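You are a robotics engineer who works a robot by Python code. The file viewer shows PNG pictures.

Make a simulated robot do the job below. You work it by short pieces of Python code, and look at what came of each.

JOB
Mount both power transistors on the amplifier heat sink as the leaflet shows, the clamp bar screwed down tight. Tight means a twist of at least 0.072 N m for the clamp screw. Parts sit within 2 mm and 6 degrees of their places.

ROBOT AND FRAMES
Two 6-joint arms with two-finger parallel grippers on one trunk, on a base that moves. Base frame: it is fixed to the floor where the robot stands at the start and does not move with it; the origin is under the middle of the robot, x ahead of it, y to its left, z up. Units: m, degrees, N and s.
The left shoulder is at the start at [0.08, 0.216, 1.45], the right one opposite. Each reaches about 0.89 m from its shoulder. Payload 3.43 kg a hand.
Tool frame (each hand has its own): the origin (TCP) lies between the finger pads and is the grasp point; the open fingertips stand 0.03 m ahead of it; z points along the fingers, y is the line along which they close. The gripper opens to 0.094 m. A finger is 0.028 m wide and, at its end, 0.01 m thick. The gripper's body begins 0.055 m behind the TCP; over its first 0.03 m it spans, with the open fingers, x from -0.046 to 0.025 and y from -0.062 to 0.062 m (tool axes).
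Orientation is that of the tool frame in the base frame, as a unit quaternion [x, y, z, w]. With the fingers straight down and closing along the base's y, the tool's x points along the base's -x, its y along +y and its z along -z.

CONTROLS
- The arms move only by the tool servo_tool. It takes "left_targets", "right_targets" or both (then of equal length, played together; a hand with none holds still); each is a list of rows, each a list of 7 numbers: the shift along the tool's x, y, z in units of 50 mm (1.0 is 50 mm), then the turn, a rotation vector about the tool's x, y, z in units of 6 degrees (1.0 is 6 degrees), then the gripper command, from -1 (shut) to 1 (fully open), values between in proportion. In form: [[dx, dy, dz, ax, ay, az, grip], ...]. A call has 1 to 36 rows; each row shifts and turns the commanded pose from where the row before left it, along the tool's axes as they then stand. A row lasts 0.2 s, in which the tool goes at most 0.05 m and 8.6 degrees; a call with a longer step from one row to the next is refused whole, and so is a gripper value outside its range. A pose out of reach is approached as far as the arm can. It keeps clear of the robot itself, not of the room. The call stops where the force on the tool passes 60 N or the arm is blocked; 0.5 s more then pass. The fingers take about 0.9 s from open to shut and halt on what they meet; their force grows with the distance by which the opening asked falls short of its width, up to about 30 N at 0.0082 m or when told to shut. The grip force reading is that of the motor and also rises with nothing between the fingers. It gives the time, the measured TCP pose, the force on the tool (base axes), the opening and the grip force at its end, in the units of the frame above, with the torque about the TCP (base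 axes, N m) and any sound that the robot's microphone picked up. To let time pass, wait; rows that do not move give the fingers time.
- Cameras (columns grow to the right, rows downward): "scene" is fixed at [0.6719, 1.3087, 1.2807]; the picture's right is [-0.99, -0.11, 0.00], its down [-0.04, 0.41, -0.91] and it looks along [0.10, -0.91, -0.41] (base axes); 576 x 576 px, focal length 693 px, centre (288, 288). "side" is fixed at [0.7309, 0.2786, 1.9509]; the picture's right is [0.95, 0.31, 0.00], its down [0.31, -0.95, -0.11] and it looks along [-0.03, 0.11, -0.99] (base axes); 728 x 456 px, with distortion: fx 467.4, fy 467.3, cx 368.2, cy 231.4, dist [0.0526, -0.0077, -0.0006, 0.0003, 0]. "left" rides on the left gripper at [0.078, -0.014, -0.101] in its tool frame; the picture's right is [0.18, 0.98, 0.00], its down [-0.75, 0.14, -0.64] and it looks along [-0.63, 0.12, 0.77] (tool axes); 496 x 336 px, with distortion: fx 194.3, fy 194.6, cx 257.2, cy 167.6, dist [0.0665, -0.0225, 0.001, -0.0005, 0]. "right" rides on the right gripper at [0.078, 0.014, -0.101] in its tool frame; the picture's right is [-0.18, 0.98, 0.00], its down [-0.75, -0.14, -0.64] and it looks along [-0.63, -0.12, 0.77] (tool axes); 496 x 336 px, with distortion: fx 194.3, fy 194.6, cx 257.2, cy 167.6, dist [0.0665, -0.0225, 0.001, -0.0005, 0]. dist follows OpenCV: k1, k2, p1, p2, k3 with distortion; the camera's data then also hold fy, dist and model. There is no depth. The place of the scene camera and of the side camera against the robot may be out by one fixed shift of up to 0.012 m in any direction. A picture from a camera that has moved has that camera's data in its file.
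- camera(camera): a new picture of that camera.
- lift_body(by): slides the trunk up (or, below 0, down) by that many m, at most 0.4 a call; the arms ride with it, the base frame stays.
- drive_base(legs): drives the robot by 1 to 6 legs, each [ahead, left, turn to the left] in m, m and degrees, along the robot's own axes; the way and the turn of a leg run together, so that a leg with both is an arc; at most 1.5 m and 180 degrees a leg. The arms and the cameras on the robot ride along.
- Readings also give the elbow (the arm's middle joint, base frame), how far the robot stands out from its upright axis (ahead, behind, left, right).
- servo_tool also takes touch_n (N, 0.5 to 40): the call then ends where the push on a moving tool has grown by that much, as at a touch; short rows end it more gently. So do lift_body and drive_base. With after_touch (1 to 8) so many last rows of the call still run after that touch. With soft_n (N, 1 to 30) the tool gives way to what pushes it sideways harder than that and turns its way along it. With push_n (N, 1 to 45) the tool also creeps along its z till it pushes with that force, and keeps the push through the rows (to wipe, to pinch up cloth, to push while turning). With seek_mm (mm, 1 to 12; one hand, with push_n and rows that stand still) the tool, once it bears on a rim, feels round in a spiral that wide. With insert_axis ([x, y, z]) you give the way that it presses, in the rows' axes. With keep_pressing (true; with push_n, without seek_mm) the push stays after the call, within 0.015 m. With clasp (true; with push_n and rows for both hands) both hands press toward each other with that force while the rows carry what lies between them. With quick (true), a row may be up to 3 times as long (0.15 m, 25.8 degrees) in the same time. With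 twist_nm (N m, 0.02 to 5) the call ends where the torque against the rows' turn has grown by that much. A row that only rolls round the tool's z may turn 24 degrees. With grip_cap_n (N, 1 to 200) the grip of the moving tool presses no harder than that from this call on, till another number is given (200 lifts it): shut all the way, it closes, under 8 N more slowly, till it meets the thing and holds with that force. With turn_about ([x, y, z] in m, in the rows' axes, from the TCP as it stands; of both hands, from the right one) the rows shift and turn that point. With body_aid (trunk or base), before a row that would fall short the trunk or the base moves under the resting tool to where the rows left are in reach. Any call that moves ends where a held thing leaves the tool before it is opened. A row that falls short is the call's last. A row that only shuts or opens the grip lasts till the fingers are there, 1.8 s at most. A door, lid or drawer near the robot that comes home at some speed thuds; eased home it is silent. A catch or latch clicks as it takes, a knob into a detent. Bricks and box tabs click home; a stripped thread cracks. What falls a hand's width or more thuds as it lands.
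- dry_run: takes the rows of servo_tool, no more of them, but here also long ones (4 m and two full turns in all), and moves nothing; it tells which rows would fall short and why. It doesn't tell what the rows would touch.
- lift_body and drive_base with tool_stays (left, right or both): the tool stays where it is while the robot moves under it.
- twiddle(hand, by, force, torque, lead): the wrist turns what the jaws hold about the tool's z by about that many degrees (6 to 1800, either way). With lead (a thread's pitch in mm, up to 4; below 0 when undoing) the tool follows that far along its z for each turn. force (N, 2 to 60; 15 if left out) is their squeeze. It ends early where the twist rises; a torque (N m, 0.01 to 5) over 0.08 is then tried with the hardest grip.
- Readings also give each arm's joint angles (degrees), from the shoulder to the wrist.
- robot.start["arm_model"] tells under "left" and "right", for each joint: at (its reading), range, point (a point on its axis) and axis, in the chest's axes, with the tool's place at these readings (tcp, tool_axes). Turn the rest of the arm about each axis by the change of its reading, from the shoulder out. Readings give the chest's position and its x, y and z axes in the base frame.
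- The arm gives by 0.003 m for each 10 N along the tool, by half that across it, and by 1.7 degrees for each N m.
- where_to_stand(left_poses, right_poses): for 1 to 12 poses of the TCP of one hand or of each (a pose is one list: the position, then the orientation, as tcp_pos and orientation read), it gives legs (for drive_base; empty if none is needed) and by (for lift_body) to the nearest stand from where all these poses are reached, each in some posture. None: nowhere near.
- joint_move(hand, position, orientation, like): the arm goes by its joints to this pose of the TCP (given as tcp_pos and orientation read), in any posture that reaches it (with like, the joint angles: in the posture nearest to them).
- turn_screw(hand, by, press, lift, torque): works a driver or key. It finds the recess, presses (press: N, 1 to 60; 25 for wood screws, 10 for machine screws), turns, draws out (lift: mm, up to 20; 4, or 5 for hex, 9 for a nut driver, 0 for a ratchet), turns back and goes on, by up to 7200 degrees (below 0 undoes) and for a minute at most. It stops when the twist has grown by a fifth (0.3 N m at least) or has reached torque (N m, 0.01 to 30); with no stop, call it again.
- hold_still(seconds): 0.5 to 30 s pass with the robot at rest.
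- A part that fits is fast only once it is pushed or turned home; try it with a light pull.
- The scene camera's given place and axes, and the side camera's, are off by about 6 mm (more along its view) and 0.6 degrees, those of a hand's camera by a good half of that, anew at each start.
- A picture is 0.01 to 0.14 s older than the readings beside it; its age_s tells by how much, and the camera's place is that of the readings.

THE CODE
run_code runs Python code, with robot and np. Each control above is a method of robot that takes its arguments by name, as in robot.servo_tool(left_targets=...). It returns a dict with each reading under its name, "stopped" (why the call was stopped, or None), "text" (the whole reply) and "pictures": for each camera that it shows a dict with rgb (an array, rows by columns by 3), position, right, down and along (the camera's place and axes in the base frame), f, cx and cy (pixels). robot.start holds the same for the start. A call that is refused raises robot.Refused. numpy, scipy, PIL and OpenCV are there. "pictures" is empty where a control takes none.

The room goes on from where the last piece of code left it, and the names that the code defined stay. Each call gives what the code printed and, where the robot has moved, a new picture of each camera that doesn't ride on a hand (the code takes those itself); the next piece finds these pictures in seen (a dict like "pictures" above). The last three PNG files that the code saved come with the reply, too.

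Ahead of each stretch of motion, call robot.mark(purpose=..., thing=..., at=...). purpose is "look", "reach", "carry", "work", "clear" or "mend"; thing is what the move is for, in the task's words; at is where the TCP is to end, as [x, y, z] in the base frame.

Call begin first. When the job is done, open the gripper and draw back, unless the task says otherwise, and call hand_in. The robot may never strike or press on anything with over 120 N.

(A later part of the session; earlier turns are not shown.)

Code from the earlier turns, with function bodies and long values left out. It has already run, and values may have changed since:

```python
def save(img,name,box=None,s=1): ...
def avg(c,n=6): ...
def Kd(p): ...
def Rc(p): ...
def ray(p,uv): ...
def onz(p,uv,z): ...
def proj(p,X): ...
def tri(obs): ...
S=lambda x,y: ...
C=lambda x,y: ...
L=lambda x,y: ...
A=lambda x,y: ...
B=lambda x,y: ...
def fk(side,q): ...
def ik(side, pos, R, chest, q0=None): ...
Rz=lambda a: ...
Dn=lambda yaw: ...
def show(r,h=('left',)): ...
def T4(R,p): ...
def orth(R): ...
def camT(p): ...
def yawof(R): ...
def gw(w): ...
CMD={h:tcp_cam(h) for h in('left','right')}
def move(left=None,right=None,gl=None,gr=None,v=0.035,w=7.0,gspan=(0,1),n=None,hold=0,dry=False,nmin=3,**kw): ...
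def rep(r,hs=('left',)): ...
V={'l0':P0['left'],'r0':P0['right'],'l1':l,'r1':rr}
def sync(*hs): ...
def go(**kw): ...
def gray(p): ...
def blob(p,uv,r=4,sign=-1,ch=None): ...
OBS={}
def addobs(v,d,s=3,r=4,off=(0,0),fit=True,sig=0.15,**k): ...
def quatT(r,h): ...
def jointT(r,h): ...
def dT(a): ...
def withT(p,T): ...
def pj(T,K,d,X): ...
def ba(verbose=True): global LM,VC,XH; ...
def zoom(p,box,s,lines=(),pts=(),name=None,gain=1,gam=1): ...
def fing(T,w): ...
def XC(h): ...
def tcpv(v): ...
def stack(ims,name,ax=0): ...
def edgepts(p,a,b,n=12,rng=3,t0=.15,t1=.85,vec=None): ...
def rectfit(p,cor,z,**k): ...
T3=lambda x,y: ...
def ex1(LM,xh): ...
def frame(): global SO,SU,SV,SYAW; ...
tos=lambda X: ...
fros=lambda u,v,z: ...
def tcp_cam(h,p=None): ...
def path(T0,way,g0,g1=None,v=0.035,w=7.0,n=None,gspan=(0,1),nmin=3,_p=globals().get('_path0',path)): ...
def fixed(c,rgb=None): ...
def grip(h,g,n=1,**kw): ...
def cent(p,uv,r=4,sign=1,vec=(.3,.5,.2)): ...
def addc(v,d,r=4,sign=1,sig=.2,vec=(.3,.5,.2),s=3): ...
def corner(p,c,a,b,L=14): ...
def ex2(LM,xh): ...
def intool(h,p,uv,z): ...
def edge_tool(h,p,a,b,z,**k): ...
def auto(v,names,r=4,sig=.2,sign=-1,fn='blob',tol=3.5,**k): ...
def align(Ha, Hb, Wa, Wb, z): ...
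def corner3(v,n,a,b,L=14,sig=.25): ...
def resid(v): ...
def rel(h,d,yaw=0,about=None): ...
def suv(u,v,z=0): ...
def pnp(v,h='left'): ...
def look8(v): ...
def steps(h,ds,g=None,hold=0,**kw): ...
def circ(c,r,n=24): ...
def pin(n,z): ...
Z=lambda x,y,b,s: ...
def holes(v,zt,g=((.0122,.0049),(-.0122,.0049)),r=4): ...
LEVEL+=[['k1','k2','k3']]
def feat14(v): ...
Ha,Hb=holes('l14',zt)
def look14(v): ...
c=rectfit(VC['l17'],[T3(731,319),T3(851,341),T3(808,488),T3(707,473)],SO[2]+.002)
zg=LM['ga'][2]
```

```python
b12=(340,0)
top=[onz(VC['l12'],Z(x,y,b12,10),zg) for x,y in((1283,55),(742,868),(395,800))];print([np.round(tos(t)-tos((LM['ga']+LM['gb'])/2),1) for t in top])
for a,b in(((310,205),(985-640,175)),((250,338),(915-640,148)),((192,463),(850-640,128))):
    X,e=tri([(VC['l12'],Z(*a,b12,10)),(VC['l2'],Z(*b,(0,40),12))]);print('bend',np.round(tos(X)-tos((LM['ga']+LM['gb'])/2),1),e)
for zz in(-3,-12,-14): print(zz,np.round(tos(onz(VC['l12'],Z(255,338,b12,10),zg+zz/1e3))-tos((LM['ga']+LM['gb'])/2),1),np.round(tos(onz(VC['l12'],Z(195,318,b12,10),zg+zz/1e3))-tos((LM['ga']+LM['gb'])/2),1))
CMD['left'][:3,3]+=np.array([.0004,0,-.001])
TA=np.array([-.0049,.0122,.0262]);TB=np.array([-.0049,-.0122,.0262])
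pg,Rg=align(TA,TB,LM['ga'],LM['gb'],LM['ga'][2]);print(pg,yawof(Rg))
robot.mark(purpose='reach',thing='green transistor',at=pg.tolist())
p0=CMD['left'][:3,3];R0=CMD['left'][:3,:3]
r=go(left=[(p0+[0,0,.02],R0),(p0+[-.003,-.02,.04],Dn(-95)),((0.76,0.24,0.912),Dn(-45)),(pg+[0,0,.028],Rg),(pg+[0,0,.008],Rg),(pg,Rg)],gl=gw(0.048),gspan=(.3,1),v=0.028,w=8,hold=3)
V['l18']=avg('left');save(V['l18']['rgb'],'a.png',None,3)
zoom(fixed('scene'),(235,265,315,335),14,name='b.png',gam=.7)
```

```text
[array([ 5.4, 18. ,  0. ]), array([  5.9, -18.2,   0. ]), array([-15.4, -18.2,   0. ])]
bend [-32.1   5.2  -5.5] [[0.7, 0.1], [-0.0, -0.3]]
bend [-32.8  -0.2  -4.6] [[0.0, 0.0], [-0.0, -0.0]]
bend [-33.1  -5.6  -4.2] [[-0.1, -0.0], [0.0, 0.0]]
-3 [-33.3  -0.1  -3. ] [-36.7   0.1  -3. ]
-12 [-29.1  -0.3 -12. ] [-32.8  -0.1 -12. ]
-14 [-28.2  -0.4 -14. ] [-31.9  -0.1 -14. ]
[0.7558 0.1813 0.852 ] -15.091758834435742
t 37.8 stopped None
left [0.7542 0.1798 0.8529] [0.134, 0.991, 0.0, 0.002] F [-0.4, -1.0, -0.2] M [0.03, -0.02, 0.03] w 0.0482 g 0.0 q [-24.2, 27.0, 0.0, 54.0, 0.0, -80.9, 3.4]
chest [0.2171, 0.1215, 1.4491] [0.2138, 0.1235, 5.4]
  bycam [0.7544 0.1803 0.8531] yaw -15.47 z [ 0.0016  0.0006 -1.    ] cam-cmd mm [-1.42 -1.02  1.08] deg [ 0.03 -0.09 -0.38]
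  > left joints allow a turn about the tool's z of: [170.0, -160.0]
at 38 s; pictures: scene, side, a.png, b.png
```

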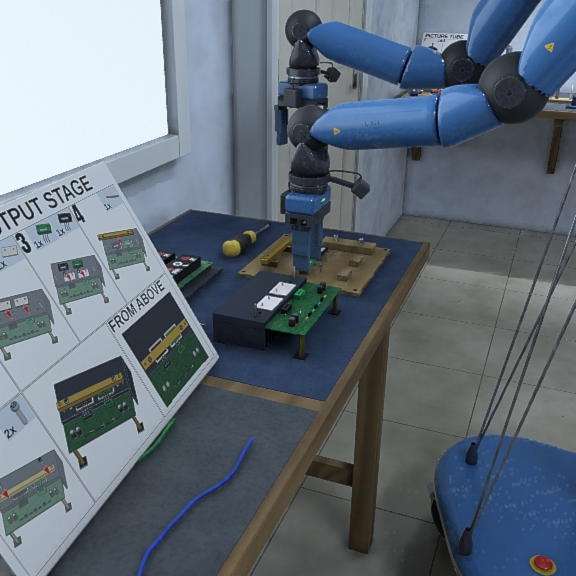

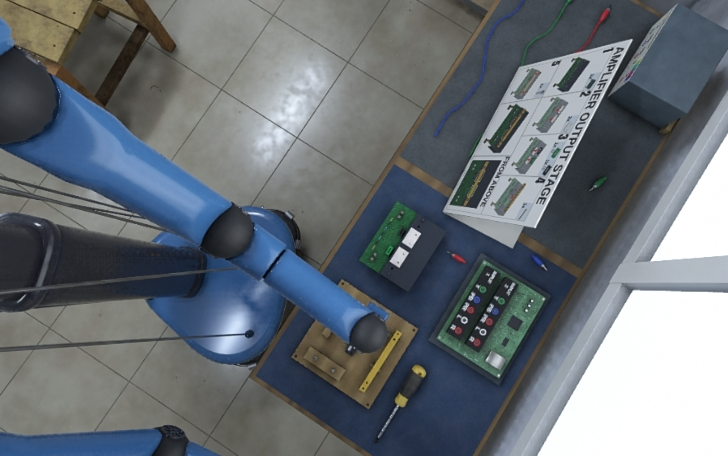

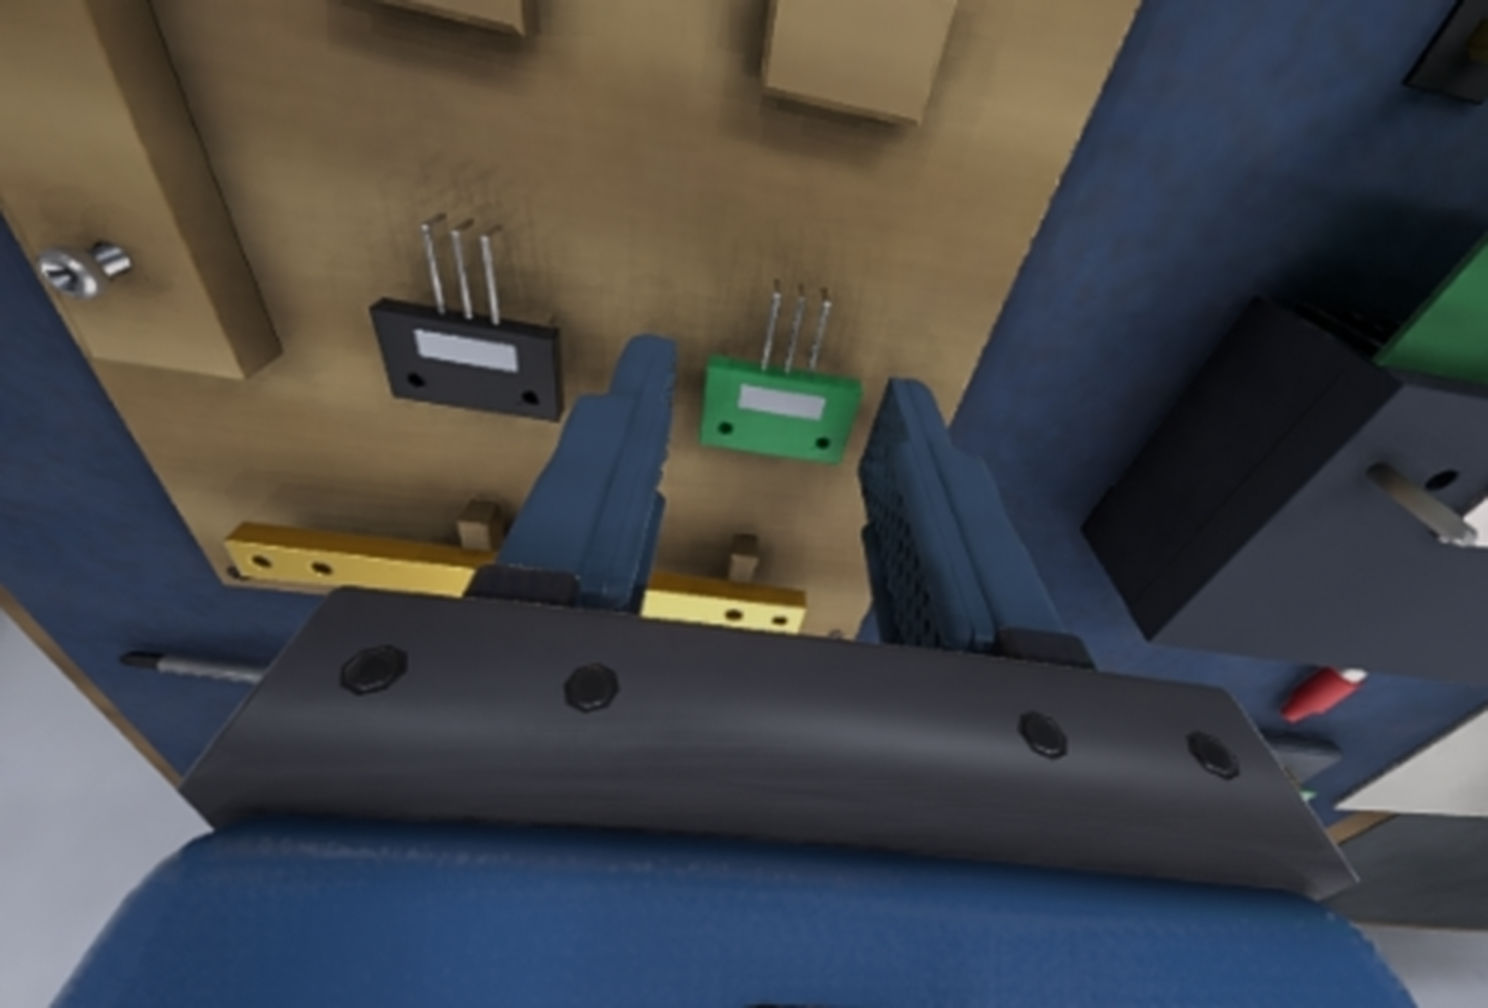

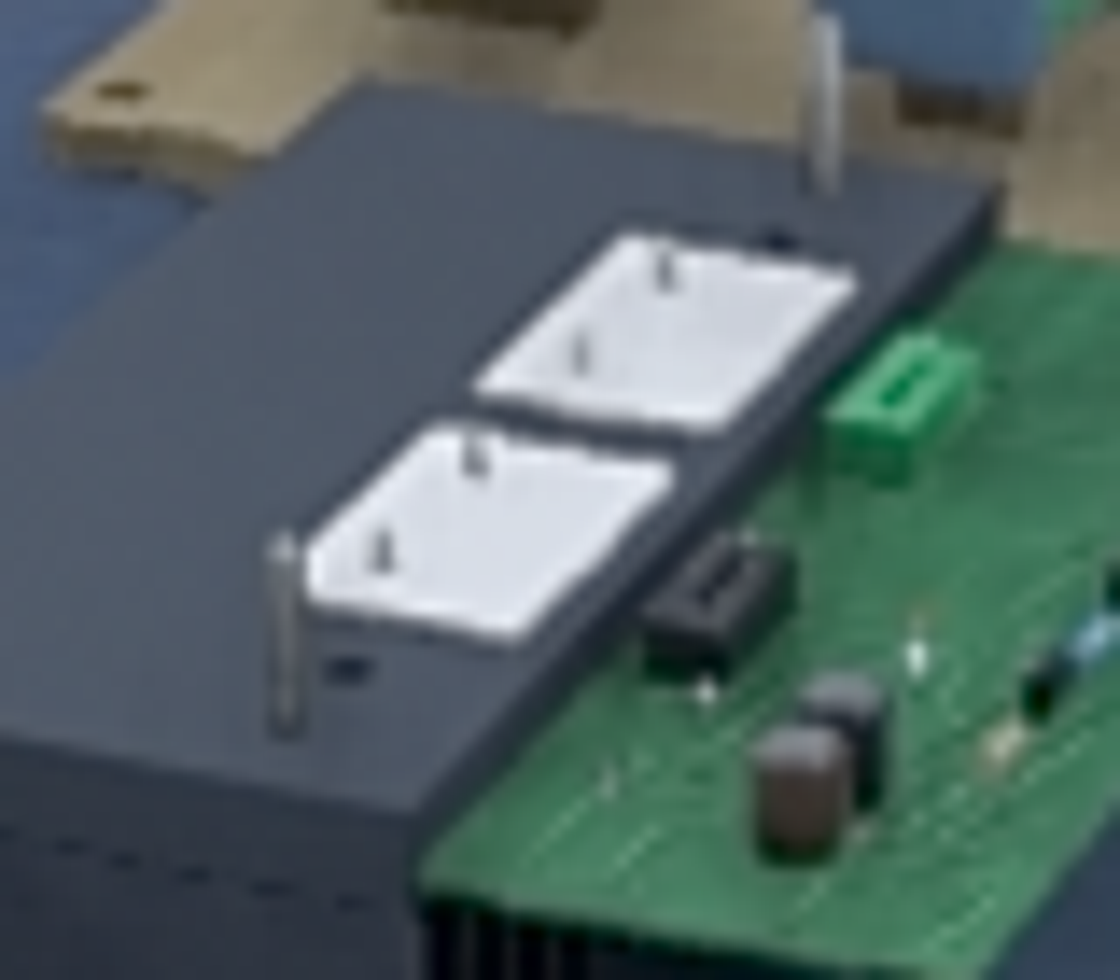

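```python
addobs('l18',dict(ga=(823,443),gb=(725,428),ka=(530,398),kb=(416,380),b1=(780,620),b2=(734,615),b3=(322,568),b4=(262,561)),r=5,sig=.15)
addobs('l18',dict(holeR=(1441,479)),r=8,sig=.3)
LEVEL[4]=['ga','gb','ka','kb']
ba(False);frame();resid('l18')
T=tcpv('l18');print(T[:3,3],(T[:3,3]-CMD['left'][:3,3])*1e3,yawof(T[:3,:3]))
tt=lambda T,X:(np.linalg.inv(T)@np.r_[X,1])[:3]
for n in('ga','gb','ka','kb','b1','b2','b3','b4'): print(n,LM[n],tt(T,LM[n])*1e3,tos(LM[n]))
```

```text
cost 77.05348041319712 XH {'l': array([-0.3437, -0.2276,  8.1904, -0.0385,  0.0444,  0.1012]), 'r': array([-0.8307,  2.2959,  0.1235,  0.0312,  0.173 ,  0.2194])} sig [0.2344 0.4037 0.432  0.0657 0.0576 0.0669 1.1872 1.5343 1.0613 0.2506 0.1595 0.1183]
l18 {'ga': [-0.09, -0.02], 'gb': [0.08, 0.03], 'ka': [-0.01, 0.01], 'kb': [-0.03, -0.01], 'b1': [0.12, 0.02], 'b2': [-0.01, 0.03], 'b3': [-0.0, -0.02], 'b4': [0.0, -0.01], 'holeR': [-0.12, -0.08]}
[0.7547 0.1801 0.8525] [-1.1811 -1.1442  0.5063] -15.450508192217494
ga [0.7636 0.1917 0.8258] [-5.4637 13.5397 26.7107] [  26.8094 -182.5436  -20.8577]
gb [0.7572 0.1682 0.8258] [ -5.6249 -10.8164  26.7258] [  26.8592 -206.9002  -20.877 ]
ka [0.7453 0.1242 0.8258] [ -5.8336 -56.4182  26.7055] [  26.8593 -252.5025  -20.8644]
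kb [0.739  0.1006 0.8258] [ -6.0505 -80.7964  26.7007] [  26.9646 -276.8814  -20.8635]
b1 [0.8296 0.1759 0.8275] [-73.3486  15.8857  25.1378] [  94.7015 -180.5085  -19.167 ]
b2 [0.8255 0.1615 0.8275] [-73.2388   0.9413  25.1373] [  94.5234 -195.4523  -19.1694]
b3 [0.7935 0.0483 0.8275] [ -72.4613 -116.698    25.111 ] [  93.2076 -313.0868  -19.1654]
b4 [0.7893 0.0339 0.8275] [ -72.3195 -131.7236   25.1154] [  92.997  -328.1116  -19.1727]
at 38 s; pictures: none, as the robot has not moved
```

```python
CMD['left']=T4(T[:3,:3],T[:3,3]);CMD['left'][:3,:3]=Dn(yawof(T[:3,:3]))
r=go(left=rel('left',T[:3,:3]@np.array([-.0005,.0012,.0005]),yaw=0.35),n=1,hold=1)
r=grip('left',-1,grip_cap_n=20)
V['l19']=avg('left')
auto('l19',['ka','kb','b1','b2','b3','b4'],r=5,sig=.15,tol=5);auto('l19',['holeR'],r=8,sig=.3,tol=5)
T19=pnp('l19');resid('l19')
for n in('ga','gb'): print(n,tt(T19,LM[n])*1e3)
zt=np.mean([tt(T19,LM[n])[2] for n in('ga','gb')])
Ha,Hb=holes('l19',zt,(TA[:2],TB[:2]),r=5)
p,R=align(Ha,Hb,LM['n3'],LM['n4'],SO[2]+0.019)
robot.mark(purpose='carry',thing='green transistor',at=p.tolist())
p0=CMD['left'][:3,3]
if r['left_gripper_width']>0.03:
    r=go(left=[(p0+[0,0.001,.03],CMD['left'][:3,:3]),((0.762,0.235,0.92),R),((0.773,0.32,0.922),R),(p+[0,0,.012],R),(p+[0,0,.004],R),(p,R)],v=0.025,hold=3)
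V['l20']=avg('left',8);save(V['l20']['rgb'],'a.png',None,3)
```

```text
t 38.3 stopped None
left [0.757  0.1817 0.851 ] [0.13, 0.991, 0.0, 0.001] F [-0.2, 0.5, -0.2] M [-0.07, -0.01, -0.02] w 0.0482 g 0.0 q [-24.0, 27.3, 0.0, 53.3, 0.0, -80.5, 3.8]
chest [0.2172, 0.1215, 1.4491] [0.2138, 0.1235, 5.4]
  bycam [0.7558 0.1822 0.8513] yaw -14.97 z [ 0.003   0.0001 -1.    ] cam-cmd mm [ 0.36  1.03 -0.71] deg [ 0.01 -0.17  0.13]
  > left joints allow a turn about the tool's z of: [170.0, -160.0]
t 39.6 stopped None
left [0.7562 0.1807 0.8525] [0.13, 0.991, 0.0, 0.001] F [-0.4, 0.4, 0.0] M [0.0, -0.01, 0.03] w 0.036 g 17.1 q [-24.0, 27.3, 0.0, 53.4, 0.0, -80.6, 3.8]
chest [0.2173, 0.1215, 1.4491] [0.2138, 0.1235, 5.4]
  bycam [0.7564 0.1804 0.8511] yaw -14.97 z [ 0.0012 -0.0009 -1.    ] cam-cmd mm [ 0.98 -0.77 -0.95] deg [-0.05 -0.07  0.13]
  > left joints allow a turn about the tool's z of: [170.0, -160.0]
l19 pnp [ 0.38  0.45 -0.58 -0.01  0.01 -0.04] cost 2.5
l19 {'ka': [-0.01, -0.02], 'kb': [-0.11, -0.05], 'b1': [-0.03, 0.07], 'b2': [0.13, -0.02], 'b3': [0.19, 0.03], 'b4': [-0.07, -0.0], 'holeR': [-0.05, 0.06]}
ga [-4.3251 12.3508 25.8308]
gb [ -4.2642 -12.0057  25.8585]
holes [[-4.62, 12.81, 25.84], [-4.57, -11.96, 25.84]] 24.77
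t 42.6 stopped None
left [0.779  0.3487 0.8915] [0.13, 0.991, 0.0, 0.001] F [-0.1, 0.3, 0.2] M [-0.01, 0.01, 0.0] w 0.036 g 17.8 q [-4.8, 24.8, 0.0, 64.7, 0.0, -89.3, -15.5]
chest [0.2173, 0.1217, 1.4491] [0.2138, 0.1235, 5.4]
  bycam [0.7782 0.3493 0.8912] yaw -14.90 z [ 0.0012 -0.     -1.    ] cam-cmd mm [-0.37  0.85 -0.35] deg [-0.   -0.07  0.08]
  > left joints allow a turn about the tool's z of: [150.0, -180.0]
at 43 s; pictures: scene, side, a.png
```

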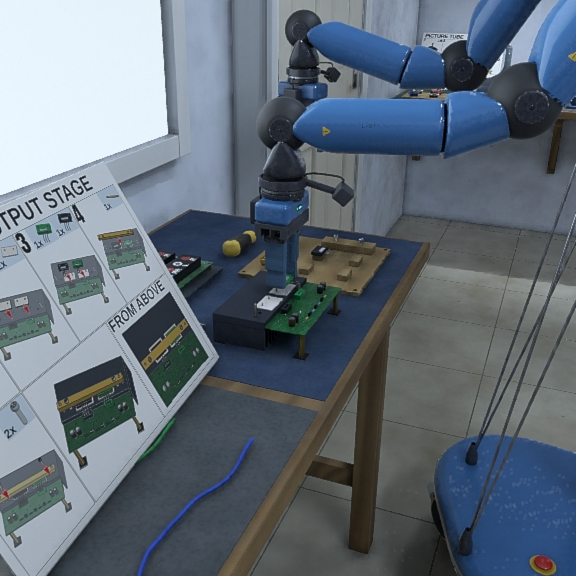

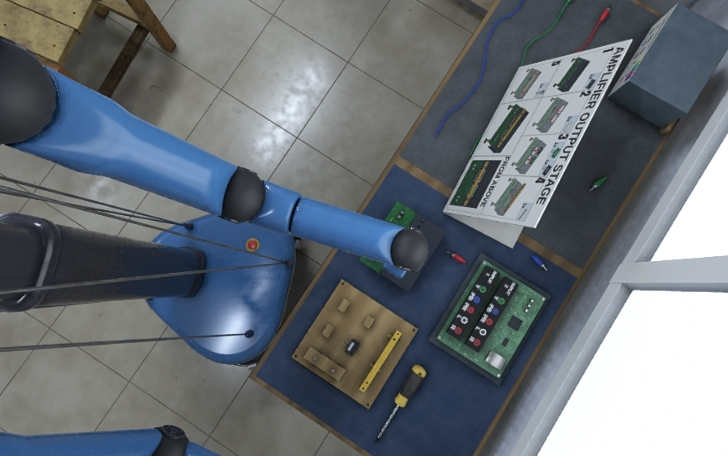

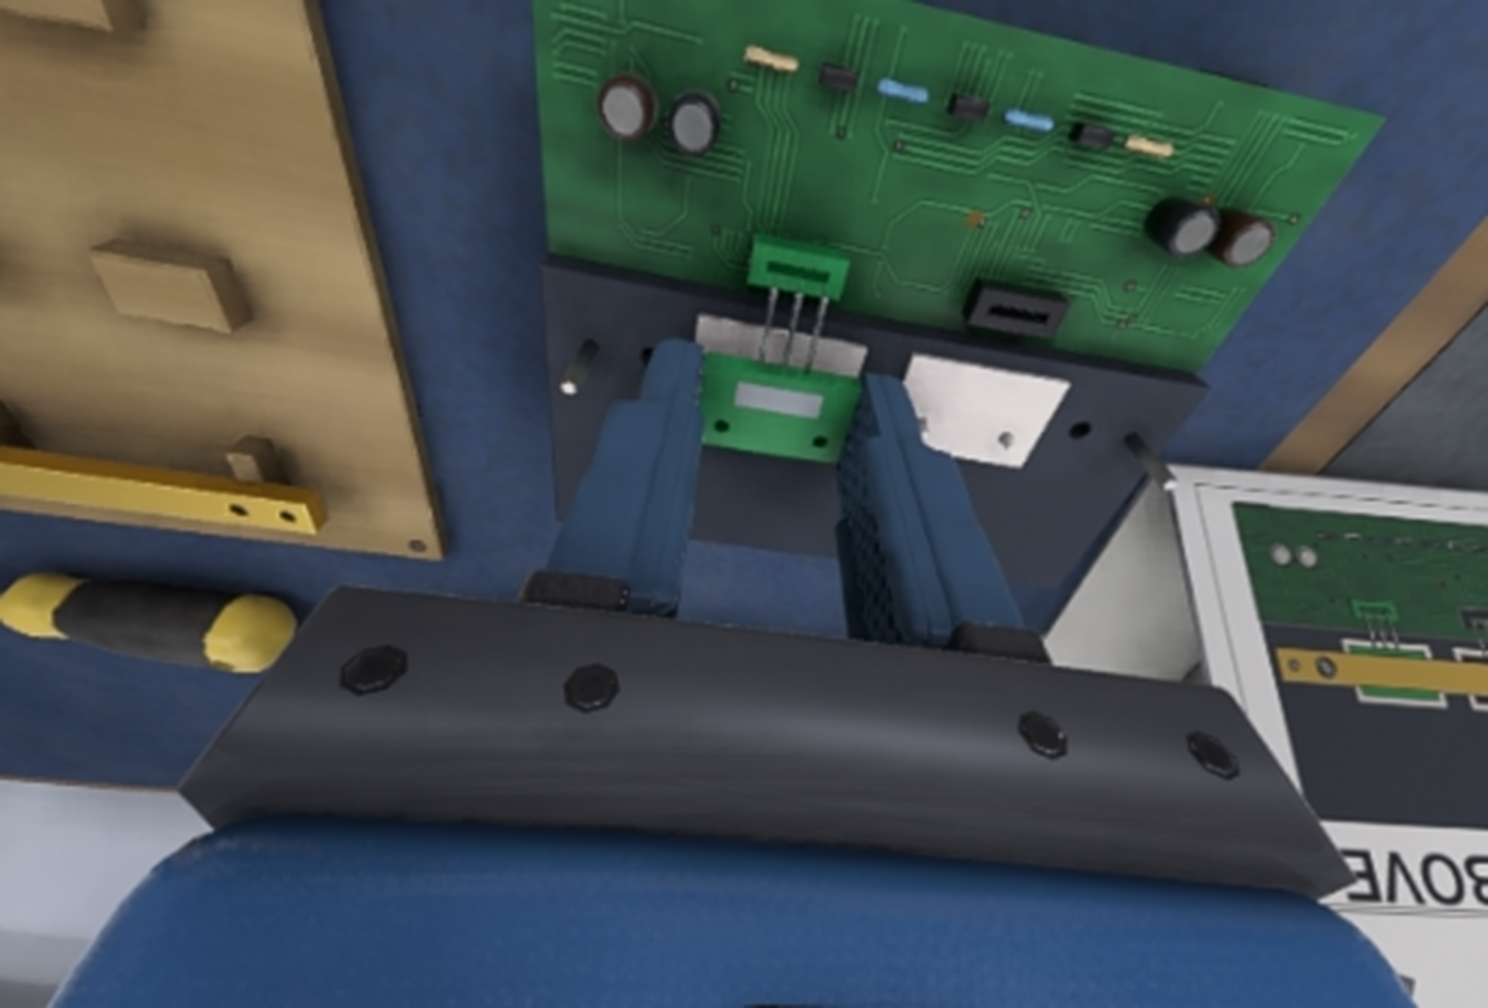

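```python
def feat20(v,extra=True):
    auto(v,['holeL'],r=6,sig=.15);auto(v,['b1','b2'],r=5,sig=.2);auto(v,['t2'],r=5,sig=.3)
    auto(v,['r2','r3','r4','r1'],r=11,sign=1,fn='cent',vec=(.5,0,.5),sig=.35)
    auto(v,['cu'],r=5,sign=1,fn='cent',vec=(1,-.6,0),sig=.2)
    corner3(v,'pcbNL',-SV*.01,SU*.01,sig=.2)
feat20('l20')
addobs('l20',dict(gR=(569,386)),fit=False,sig=.4)
addc('l20',dict(sG=(798,270)),r=14,sign=-1,vec=(0,1,0),sig=1) if False else None
ba(False);frame();resid('l20')
for v in('l18','l19','l20'):
    g=(TA[:2],TB[:2]) if v!='l18' else ((-.0055,.0135),(-.0056,-.0108))
    holes(v,zt if v!='l18' else .0267,g,r=4);holes(v,zt if v!='l18' else .0267,g,r=3)
T=tcpv('l20');Ha,Hb=holes('l20',zt,(TA[:2],TB[:2]),r=4)
for H_,n in((Ha,'n3'),(Hb,'n4')): print(tos(T[:3,:3]@H_+T[:3,3]),tos(LM[n]))
def model(T,Ha,Hb):
    c=(Ha+Hb)/2;ey=(Ha-Hb)/np.linalg.norm(Ha-Hb);ez=np.array([0,0,1.]);ex=np.cross(ey,ez)
    f=lambda x,y,z:T[:3,:3]@(c+(ex*x+ey*y+ez*z)/1e3)+T[:3,3]
    o=[[f(-5.7,18.2,0),f(-5.7,-18.2,0),f(15.6,-18.2,0),f(15.6,18.2,0),f(-5.7,18.2,0)],[f(15.6,18.2,0),f(15.6,18.2,6),f(15.6,-18.2,6),f(15.6,-18.2,0)]]
    for y in(-5.45,0,5.45): o.append([f(15.6,y,3.5),f(32.6,y,3.5),f(32.6,y,13)])
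    return o
T18=tcpv('l18');T19=tcpv('l19')
stack([zoom(VC['l18'],(225,75,300,160),8,model(T18,tt(T18,LM['ga']),tt(T18,LM['gb'])),gam=.7),zoom(VC['l20'],(225,75,300,160),8,model(T,Ha,Hb),[LM['sG']],gam=.7),zoom(VC['l20'],(225,75,300,160),8,gam=.7)],'a.png',1)
print(tos(LM['sG']),tos(LM['sB']))
```

```text
corner far [ 2.3749 -1.1312]
cost 82.12631341383033 XH {'l': array([-0.3648, -0.2468,  8.1767, -0.0432,  0.0481,  0.0938]), 'r': array([-0.9739,  2.352 ,  0.147 ,  0.0395,  0.1849,  0.2161])} sig [0.2145 0.3868 0.4205 0.0626 0.0538 0.0619 1.1723 1.5237 1.0518 0.2499 0.1587 0.1179]
l20 {'holeL': [-0.05, 0.01], 'b1': [0.08, -0.02], 'b2': [-0.07, -0.02], 't2': [0.04, 0.09], 'r2': [0.14, -0.04], 'r3': [0.23, 0.06], 'r4': [0.03, 0.11], 'r1': [-0.01, -0.2], 'cu': [-0.07, 0.08], 'pcbNL': [-0.01, -0.02], 'gR': [-0.2, -0.21]}
holes [[-5.45, 13.6, 26.7], [-5.59, -10.89, 26.7]] 24.49
holes [[-5.46, 13.59, 26.7], [-5.59, -10.89, 26.7]] 24.47
holes [[-4.61, 12.8, 25.84], [-4.57, -11.98, 25.84]] 24.78
holes [[-4.62, 12.77, 25.84], [-4.57, -11.96, 25.84]] 24.73
holes [[-4.67, 12.75, 25.84], [-4.56, -12.01, 25.84]] 24.76
holes [[-4.67, 12.71, 25.84], [-4.57, -11.98, 25.84]] 24.70
holes [[-4.67, 12.75, 25.84], [-4.56, -12.01, 25.84]] 24.76
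[  5.0057 -14.5303  18.3989] [  4.8492 -14.7922   4.394 ]
[  4.9928 -39.2921  18.3984] [  4.8883 -39.104    4.3214]
[-27.3219 -27.3957  -0.7689] [-27.3228  27.3957  -0.7743]
at 43 s; pictures: a.png
```

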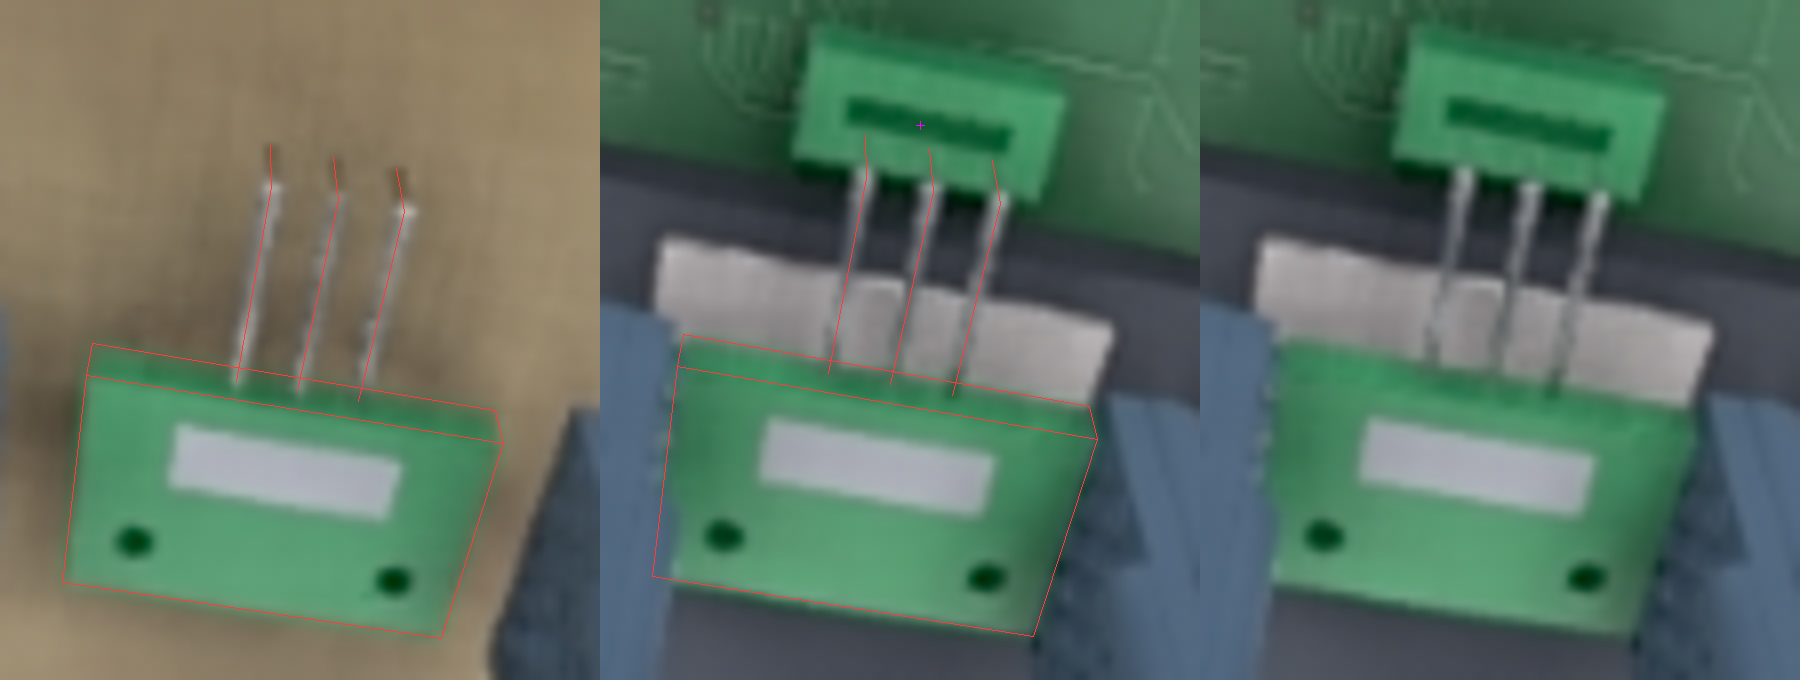

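```python
def look20(v,tg=('n3','n4'),feat=None):
    V[v]=avg('left',8)
    for it in range(2): (feat or feat20)(v);T=pnp(v)
    resid(v)
    a,b=holes(v,zt,(Ha[:2],Hb[:2]),r=4)
    for H_,n in((Ha,tg[0]),(Hb,tg[1])): print(tos(T[:3,:3]@H_+T[:3,3]),tos(LM[n]))
    return T
r=steps('left',[suv(-.1,0,-1.5)]+[suv(0,0,-1.5)]*3+[suv(0,0,-1)]*6,touch_n=4,hold=2)
T=look20('l21')
stack([zoom(VC['l21'],(225,75,300,160),10,model(T,Ha,Hb),gam=.7),zoom(VC['l21'],(225,75,300,160),10,gam=.7)],'a.png',1)
```

```text
t 45.2 stopped None
left [0.7804 0.3491 0.8804] [0.13, 0.991, 0.0, 0.0] F [-0.8, 0.1, 2.9] M [-0.01, 0.07, 0.03] w 0.036 g 17.6 q [-4.7, 25.3, 0.0, 61.8, 0.0, -87.1, -15.6]
chest [0.2168, 0.1214, 1.4491] [0.2138, 0.1235, 5.4]
  bycam [0.7785 0.3485 0.8807] yaw -15.01 z [-0.0004 -0.0018 -1.    ] cam-cmd mm [-0.05  0.1   1.13] deg [-0.1   0.02 -0.03]
  > left joints allow a turn about the tool's z of: [150.0, -180.0]
far l21 b1 [  0.5779 -15.1272]
l21 pnp [-0.45  0.38  0.81 -0.03  0.   -0.05] cost 3.1
l21 pnp [-0.46  0.39  0.84 -0.04 -0.   -0.05] cost 3.0
l21 {'holeL': [-0.02, 0.08], 'b2': [0.07, 0.01], 't2': [-0.02, 0.05], 'r2': [0.2, 0.1], 'r3': [0.1, -0.1], 'r4': [-0.29, -0.15], 'r1': [0.3, -0.18], 'cu': [0.01, 0.1], 'pcbNL': [-0.14, -0.06], 'b1': [0.04, -0.04]}
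holes [[-8.1, 12.3, 25.84], [-5.47, -11.51, 25.84]] 23.96
[  5.201  -14.2013   7.3212] [  4.8492 -14.7922   4.394 ]
[  5.1781 -38.9631   7.3485] [  4.8883 -39.104    4.3214]
at 45 s; pictures: scene, side, a.png
```

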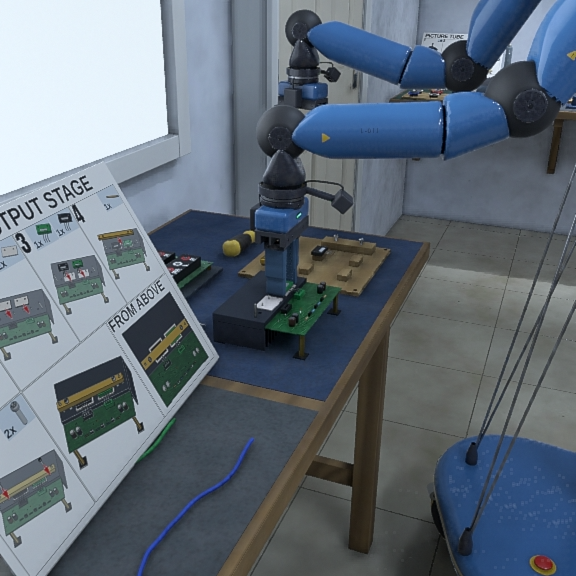

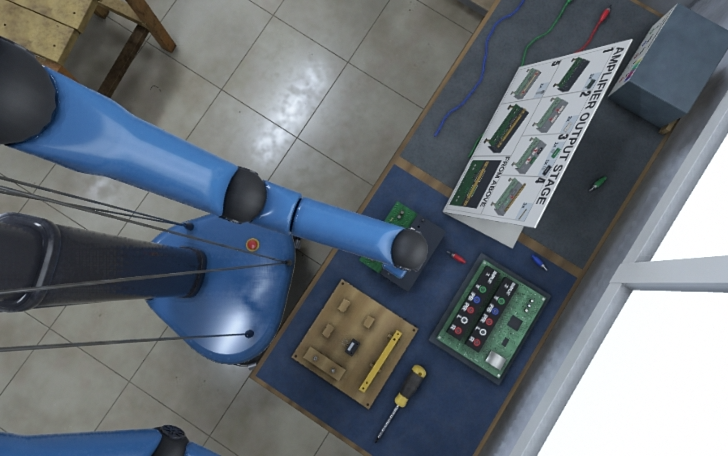

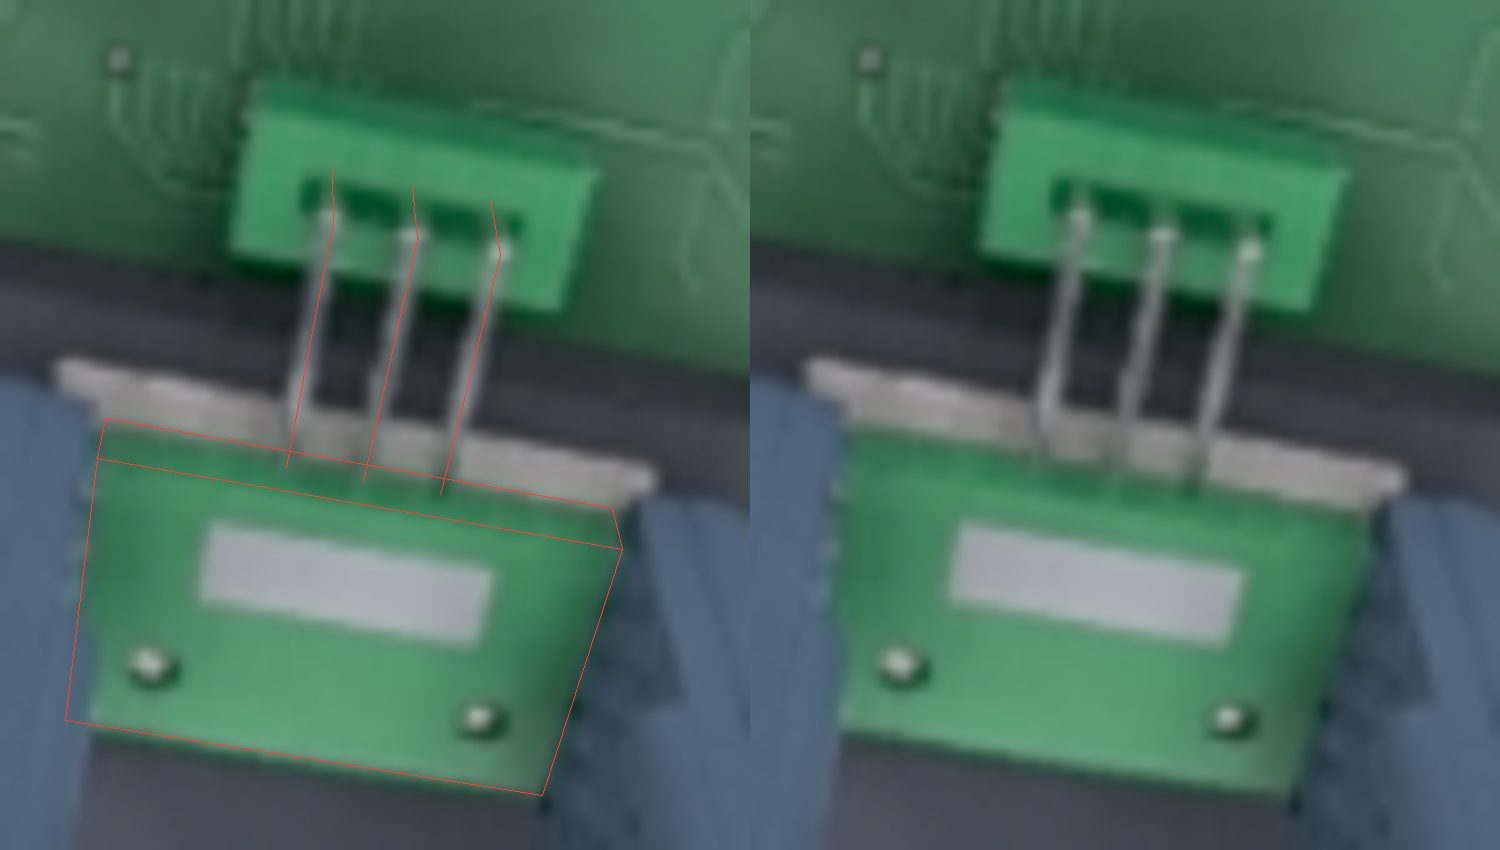

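```python
robot.mark(purpose='clear',thing='green transistor',at=[0.779,0.349,0.881])
r=grip('left',gw(0.044))
V['l22']=avg('left')
pk,Rk=align(TA,TB,LM['ka'],LM['kb'],LM['ka'][2]-.0002);print(pk,yawof(Rk))
robot.mark(purpose='reach',thing='black transistor',at=pk.tolist())
p0=CMD['left'][:3,3];R0=CMD['left'][:3,:3]
r=go(left=[(p0+[0,0,.02],R0),(p0+[-.004,-.015,.038],R0),((0.752,0.19,0.908),Rk),(pk+[0,0,.028],Rk),(pk+[0,0,.008],Rk),(pk,Rk)],gl=gw(0.048),gspan=(.35,1),v=0.028,w=8,hold=3)
V['l23']=avg('left');save(V['l23']['rgb'],'a.png',None,3)
zoom(fixed('scene'),(235,265,315,335),14,name='b.png',gam=.7)
zoom(V['l22'],(225,75,300,160),10,gam=.7,name='c.png')
auto('l23',['ka','kb','b3','b4'],r=5,sig=.15,tol=5)
T=pnp('l23');resid('l23');print((T[:3,3]-CMD['left'][:3,3])*1e3,yawof(T[:3,:3]))
for n in('ka','kb'): print(n,tt(T,LM[n])*1e3)
```

```text
t 46.0 stopped None
left [0.7791 0.3499 0.8788] [0.13, 0.991, 0.0, 0.0] F [-0.6, 0.2, 0.8] M [0.03, 0.01, 0.02] w 0.0443 g 1.0 q [-4.7, 25.3, 0.0, 61.6, 0.0, -86.9, -15.5]
chest [0.2173, 0.1216, 1.449] [0.2139, 0.1235, 5.4]
  bycam [0.7797 0.3499 0.8798] yaw -14.98 z [-0.0014  0.0011 -1.    ] cam-cmd mm [1.16 1.43 0.24] deg [0.06 0.08 0.  ]
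  > left joints allow a turn about the tool's z of: [150.0, -180.0]
[0.7374 0.1137 0.8518] -14.926372941366278
t 49.3 stopped None
left [0.7393 0.1152 0.8531] [0.124, 0.992, 0.0, 0.001] F [-0.8, -0.1, 0.5] M [0.0, 0.0, 0.02] w 0.0477 g 0.1 q [-31.7, 29.5, 0.0, 49.7, -0.1, -79.2, 12.0]
chest [0.2171, 0.1215, 1.4491] [0.2138, 0.1235, 5.4]
  bycam [0.7383 0.1145 0.8518] yaw -14.47 z [ 0.0031 -0.002  -1.    ] cam-cmd mm [ 0.84  0.81 -0.04] deg [-0.11 -0.18  0.45]
  > left joints allow a turn about the tool's z of: [180.0, -160.0]
far l23 b3 [ -0.2922 -25.1941]
far l23 b4 [-0.068 -8.453]
l23 pnp [-0.33 -0.15 -0.32 -0.01 -0.    0.01] cost 0.4
l23 {'ka': [0.01, 0.06], 'kb': [-0.02, -0.04]}
[1.119  0.5813 0.2805] -14.485283763506503
ka [-3.9625 11.3237 26.283 ]
kb [ -3.7749 -13.0302  26.3064]
at 49 s; pictures: scene, side, a.png, b.png, c.png
```

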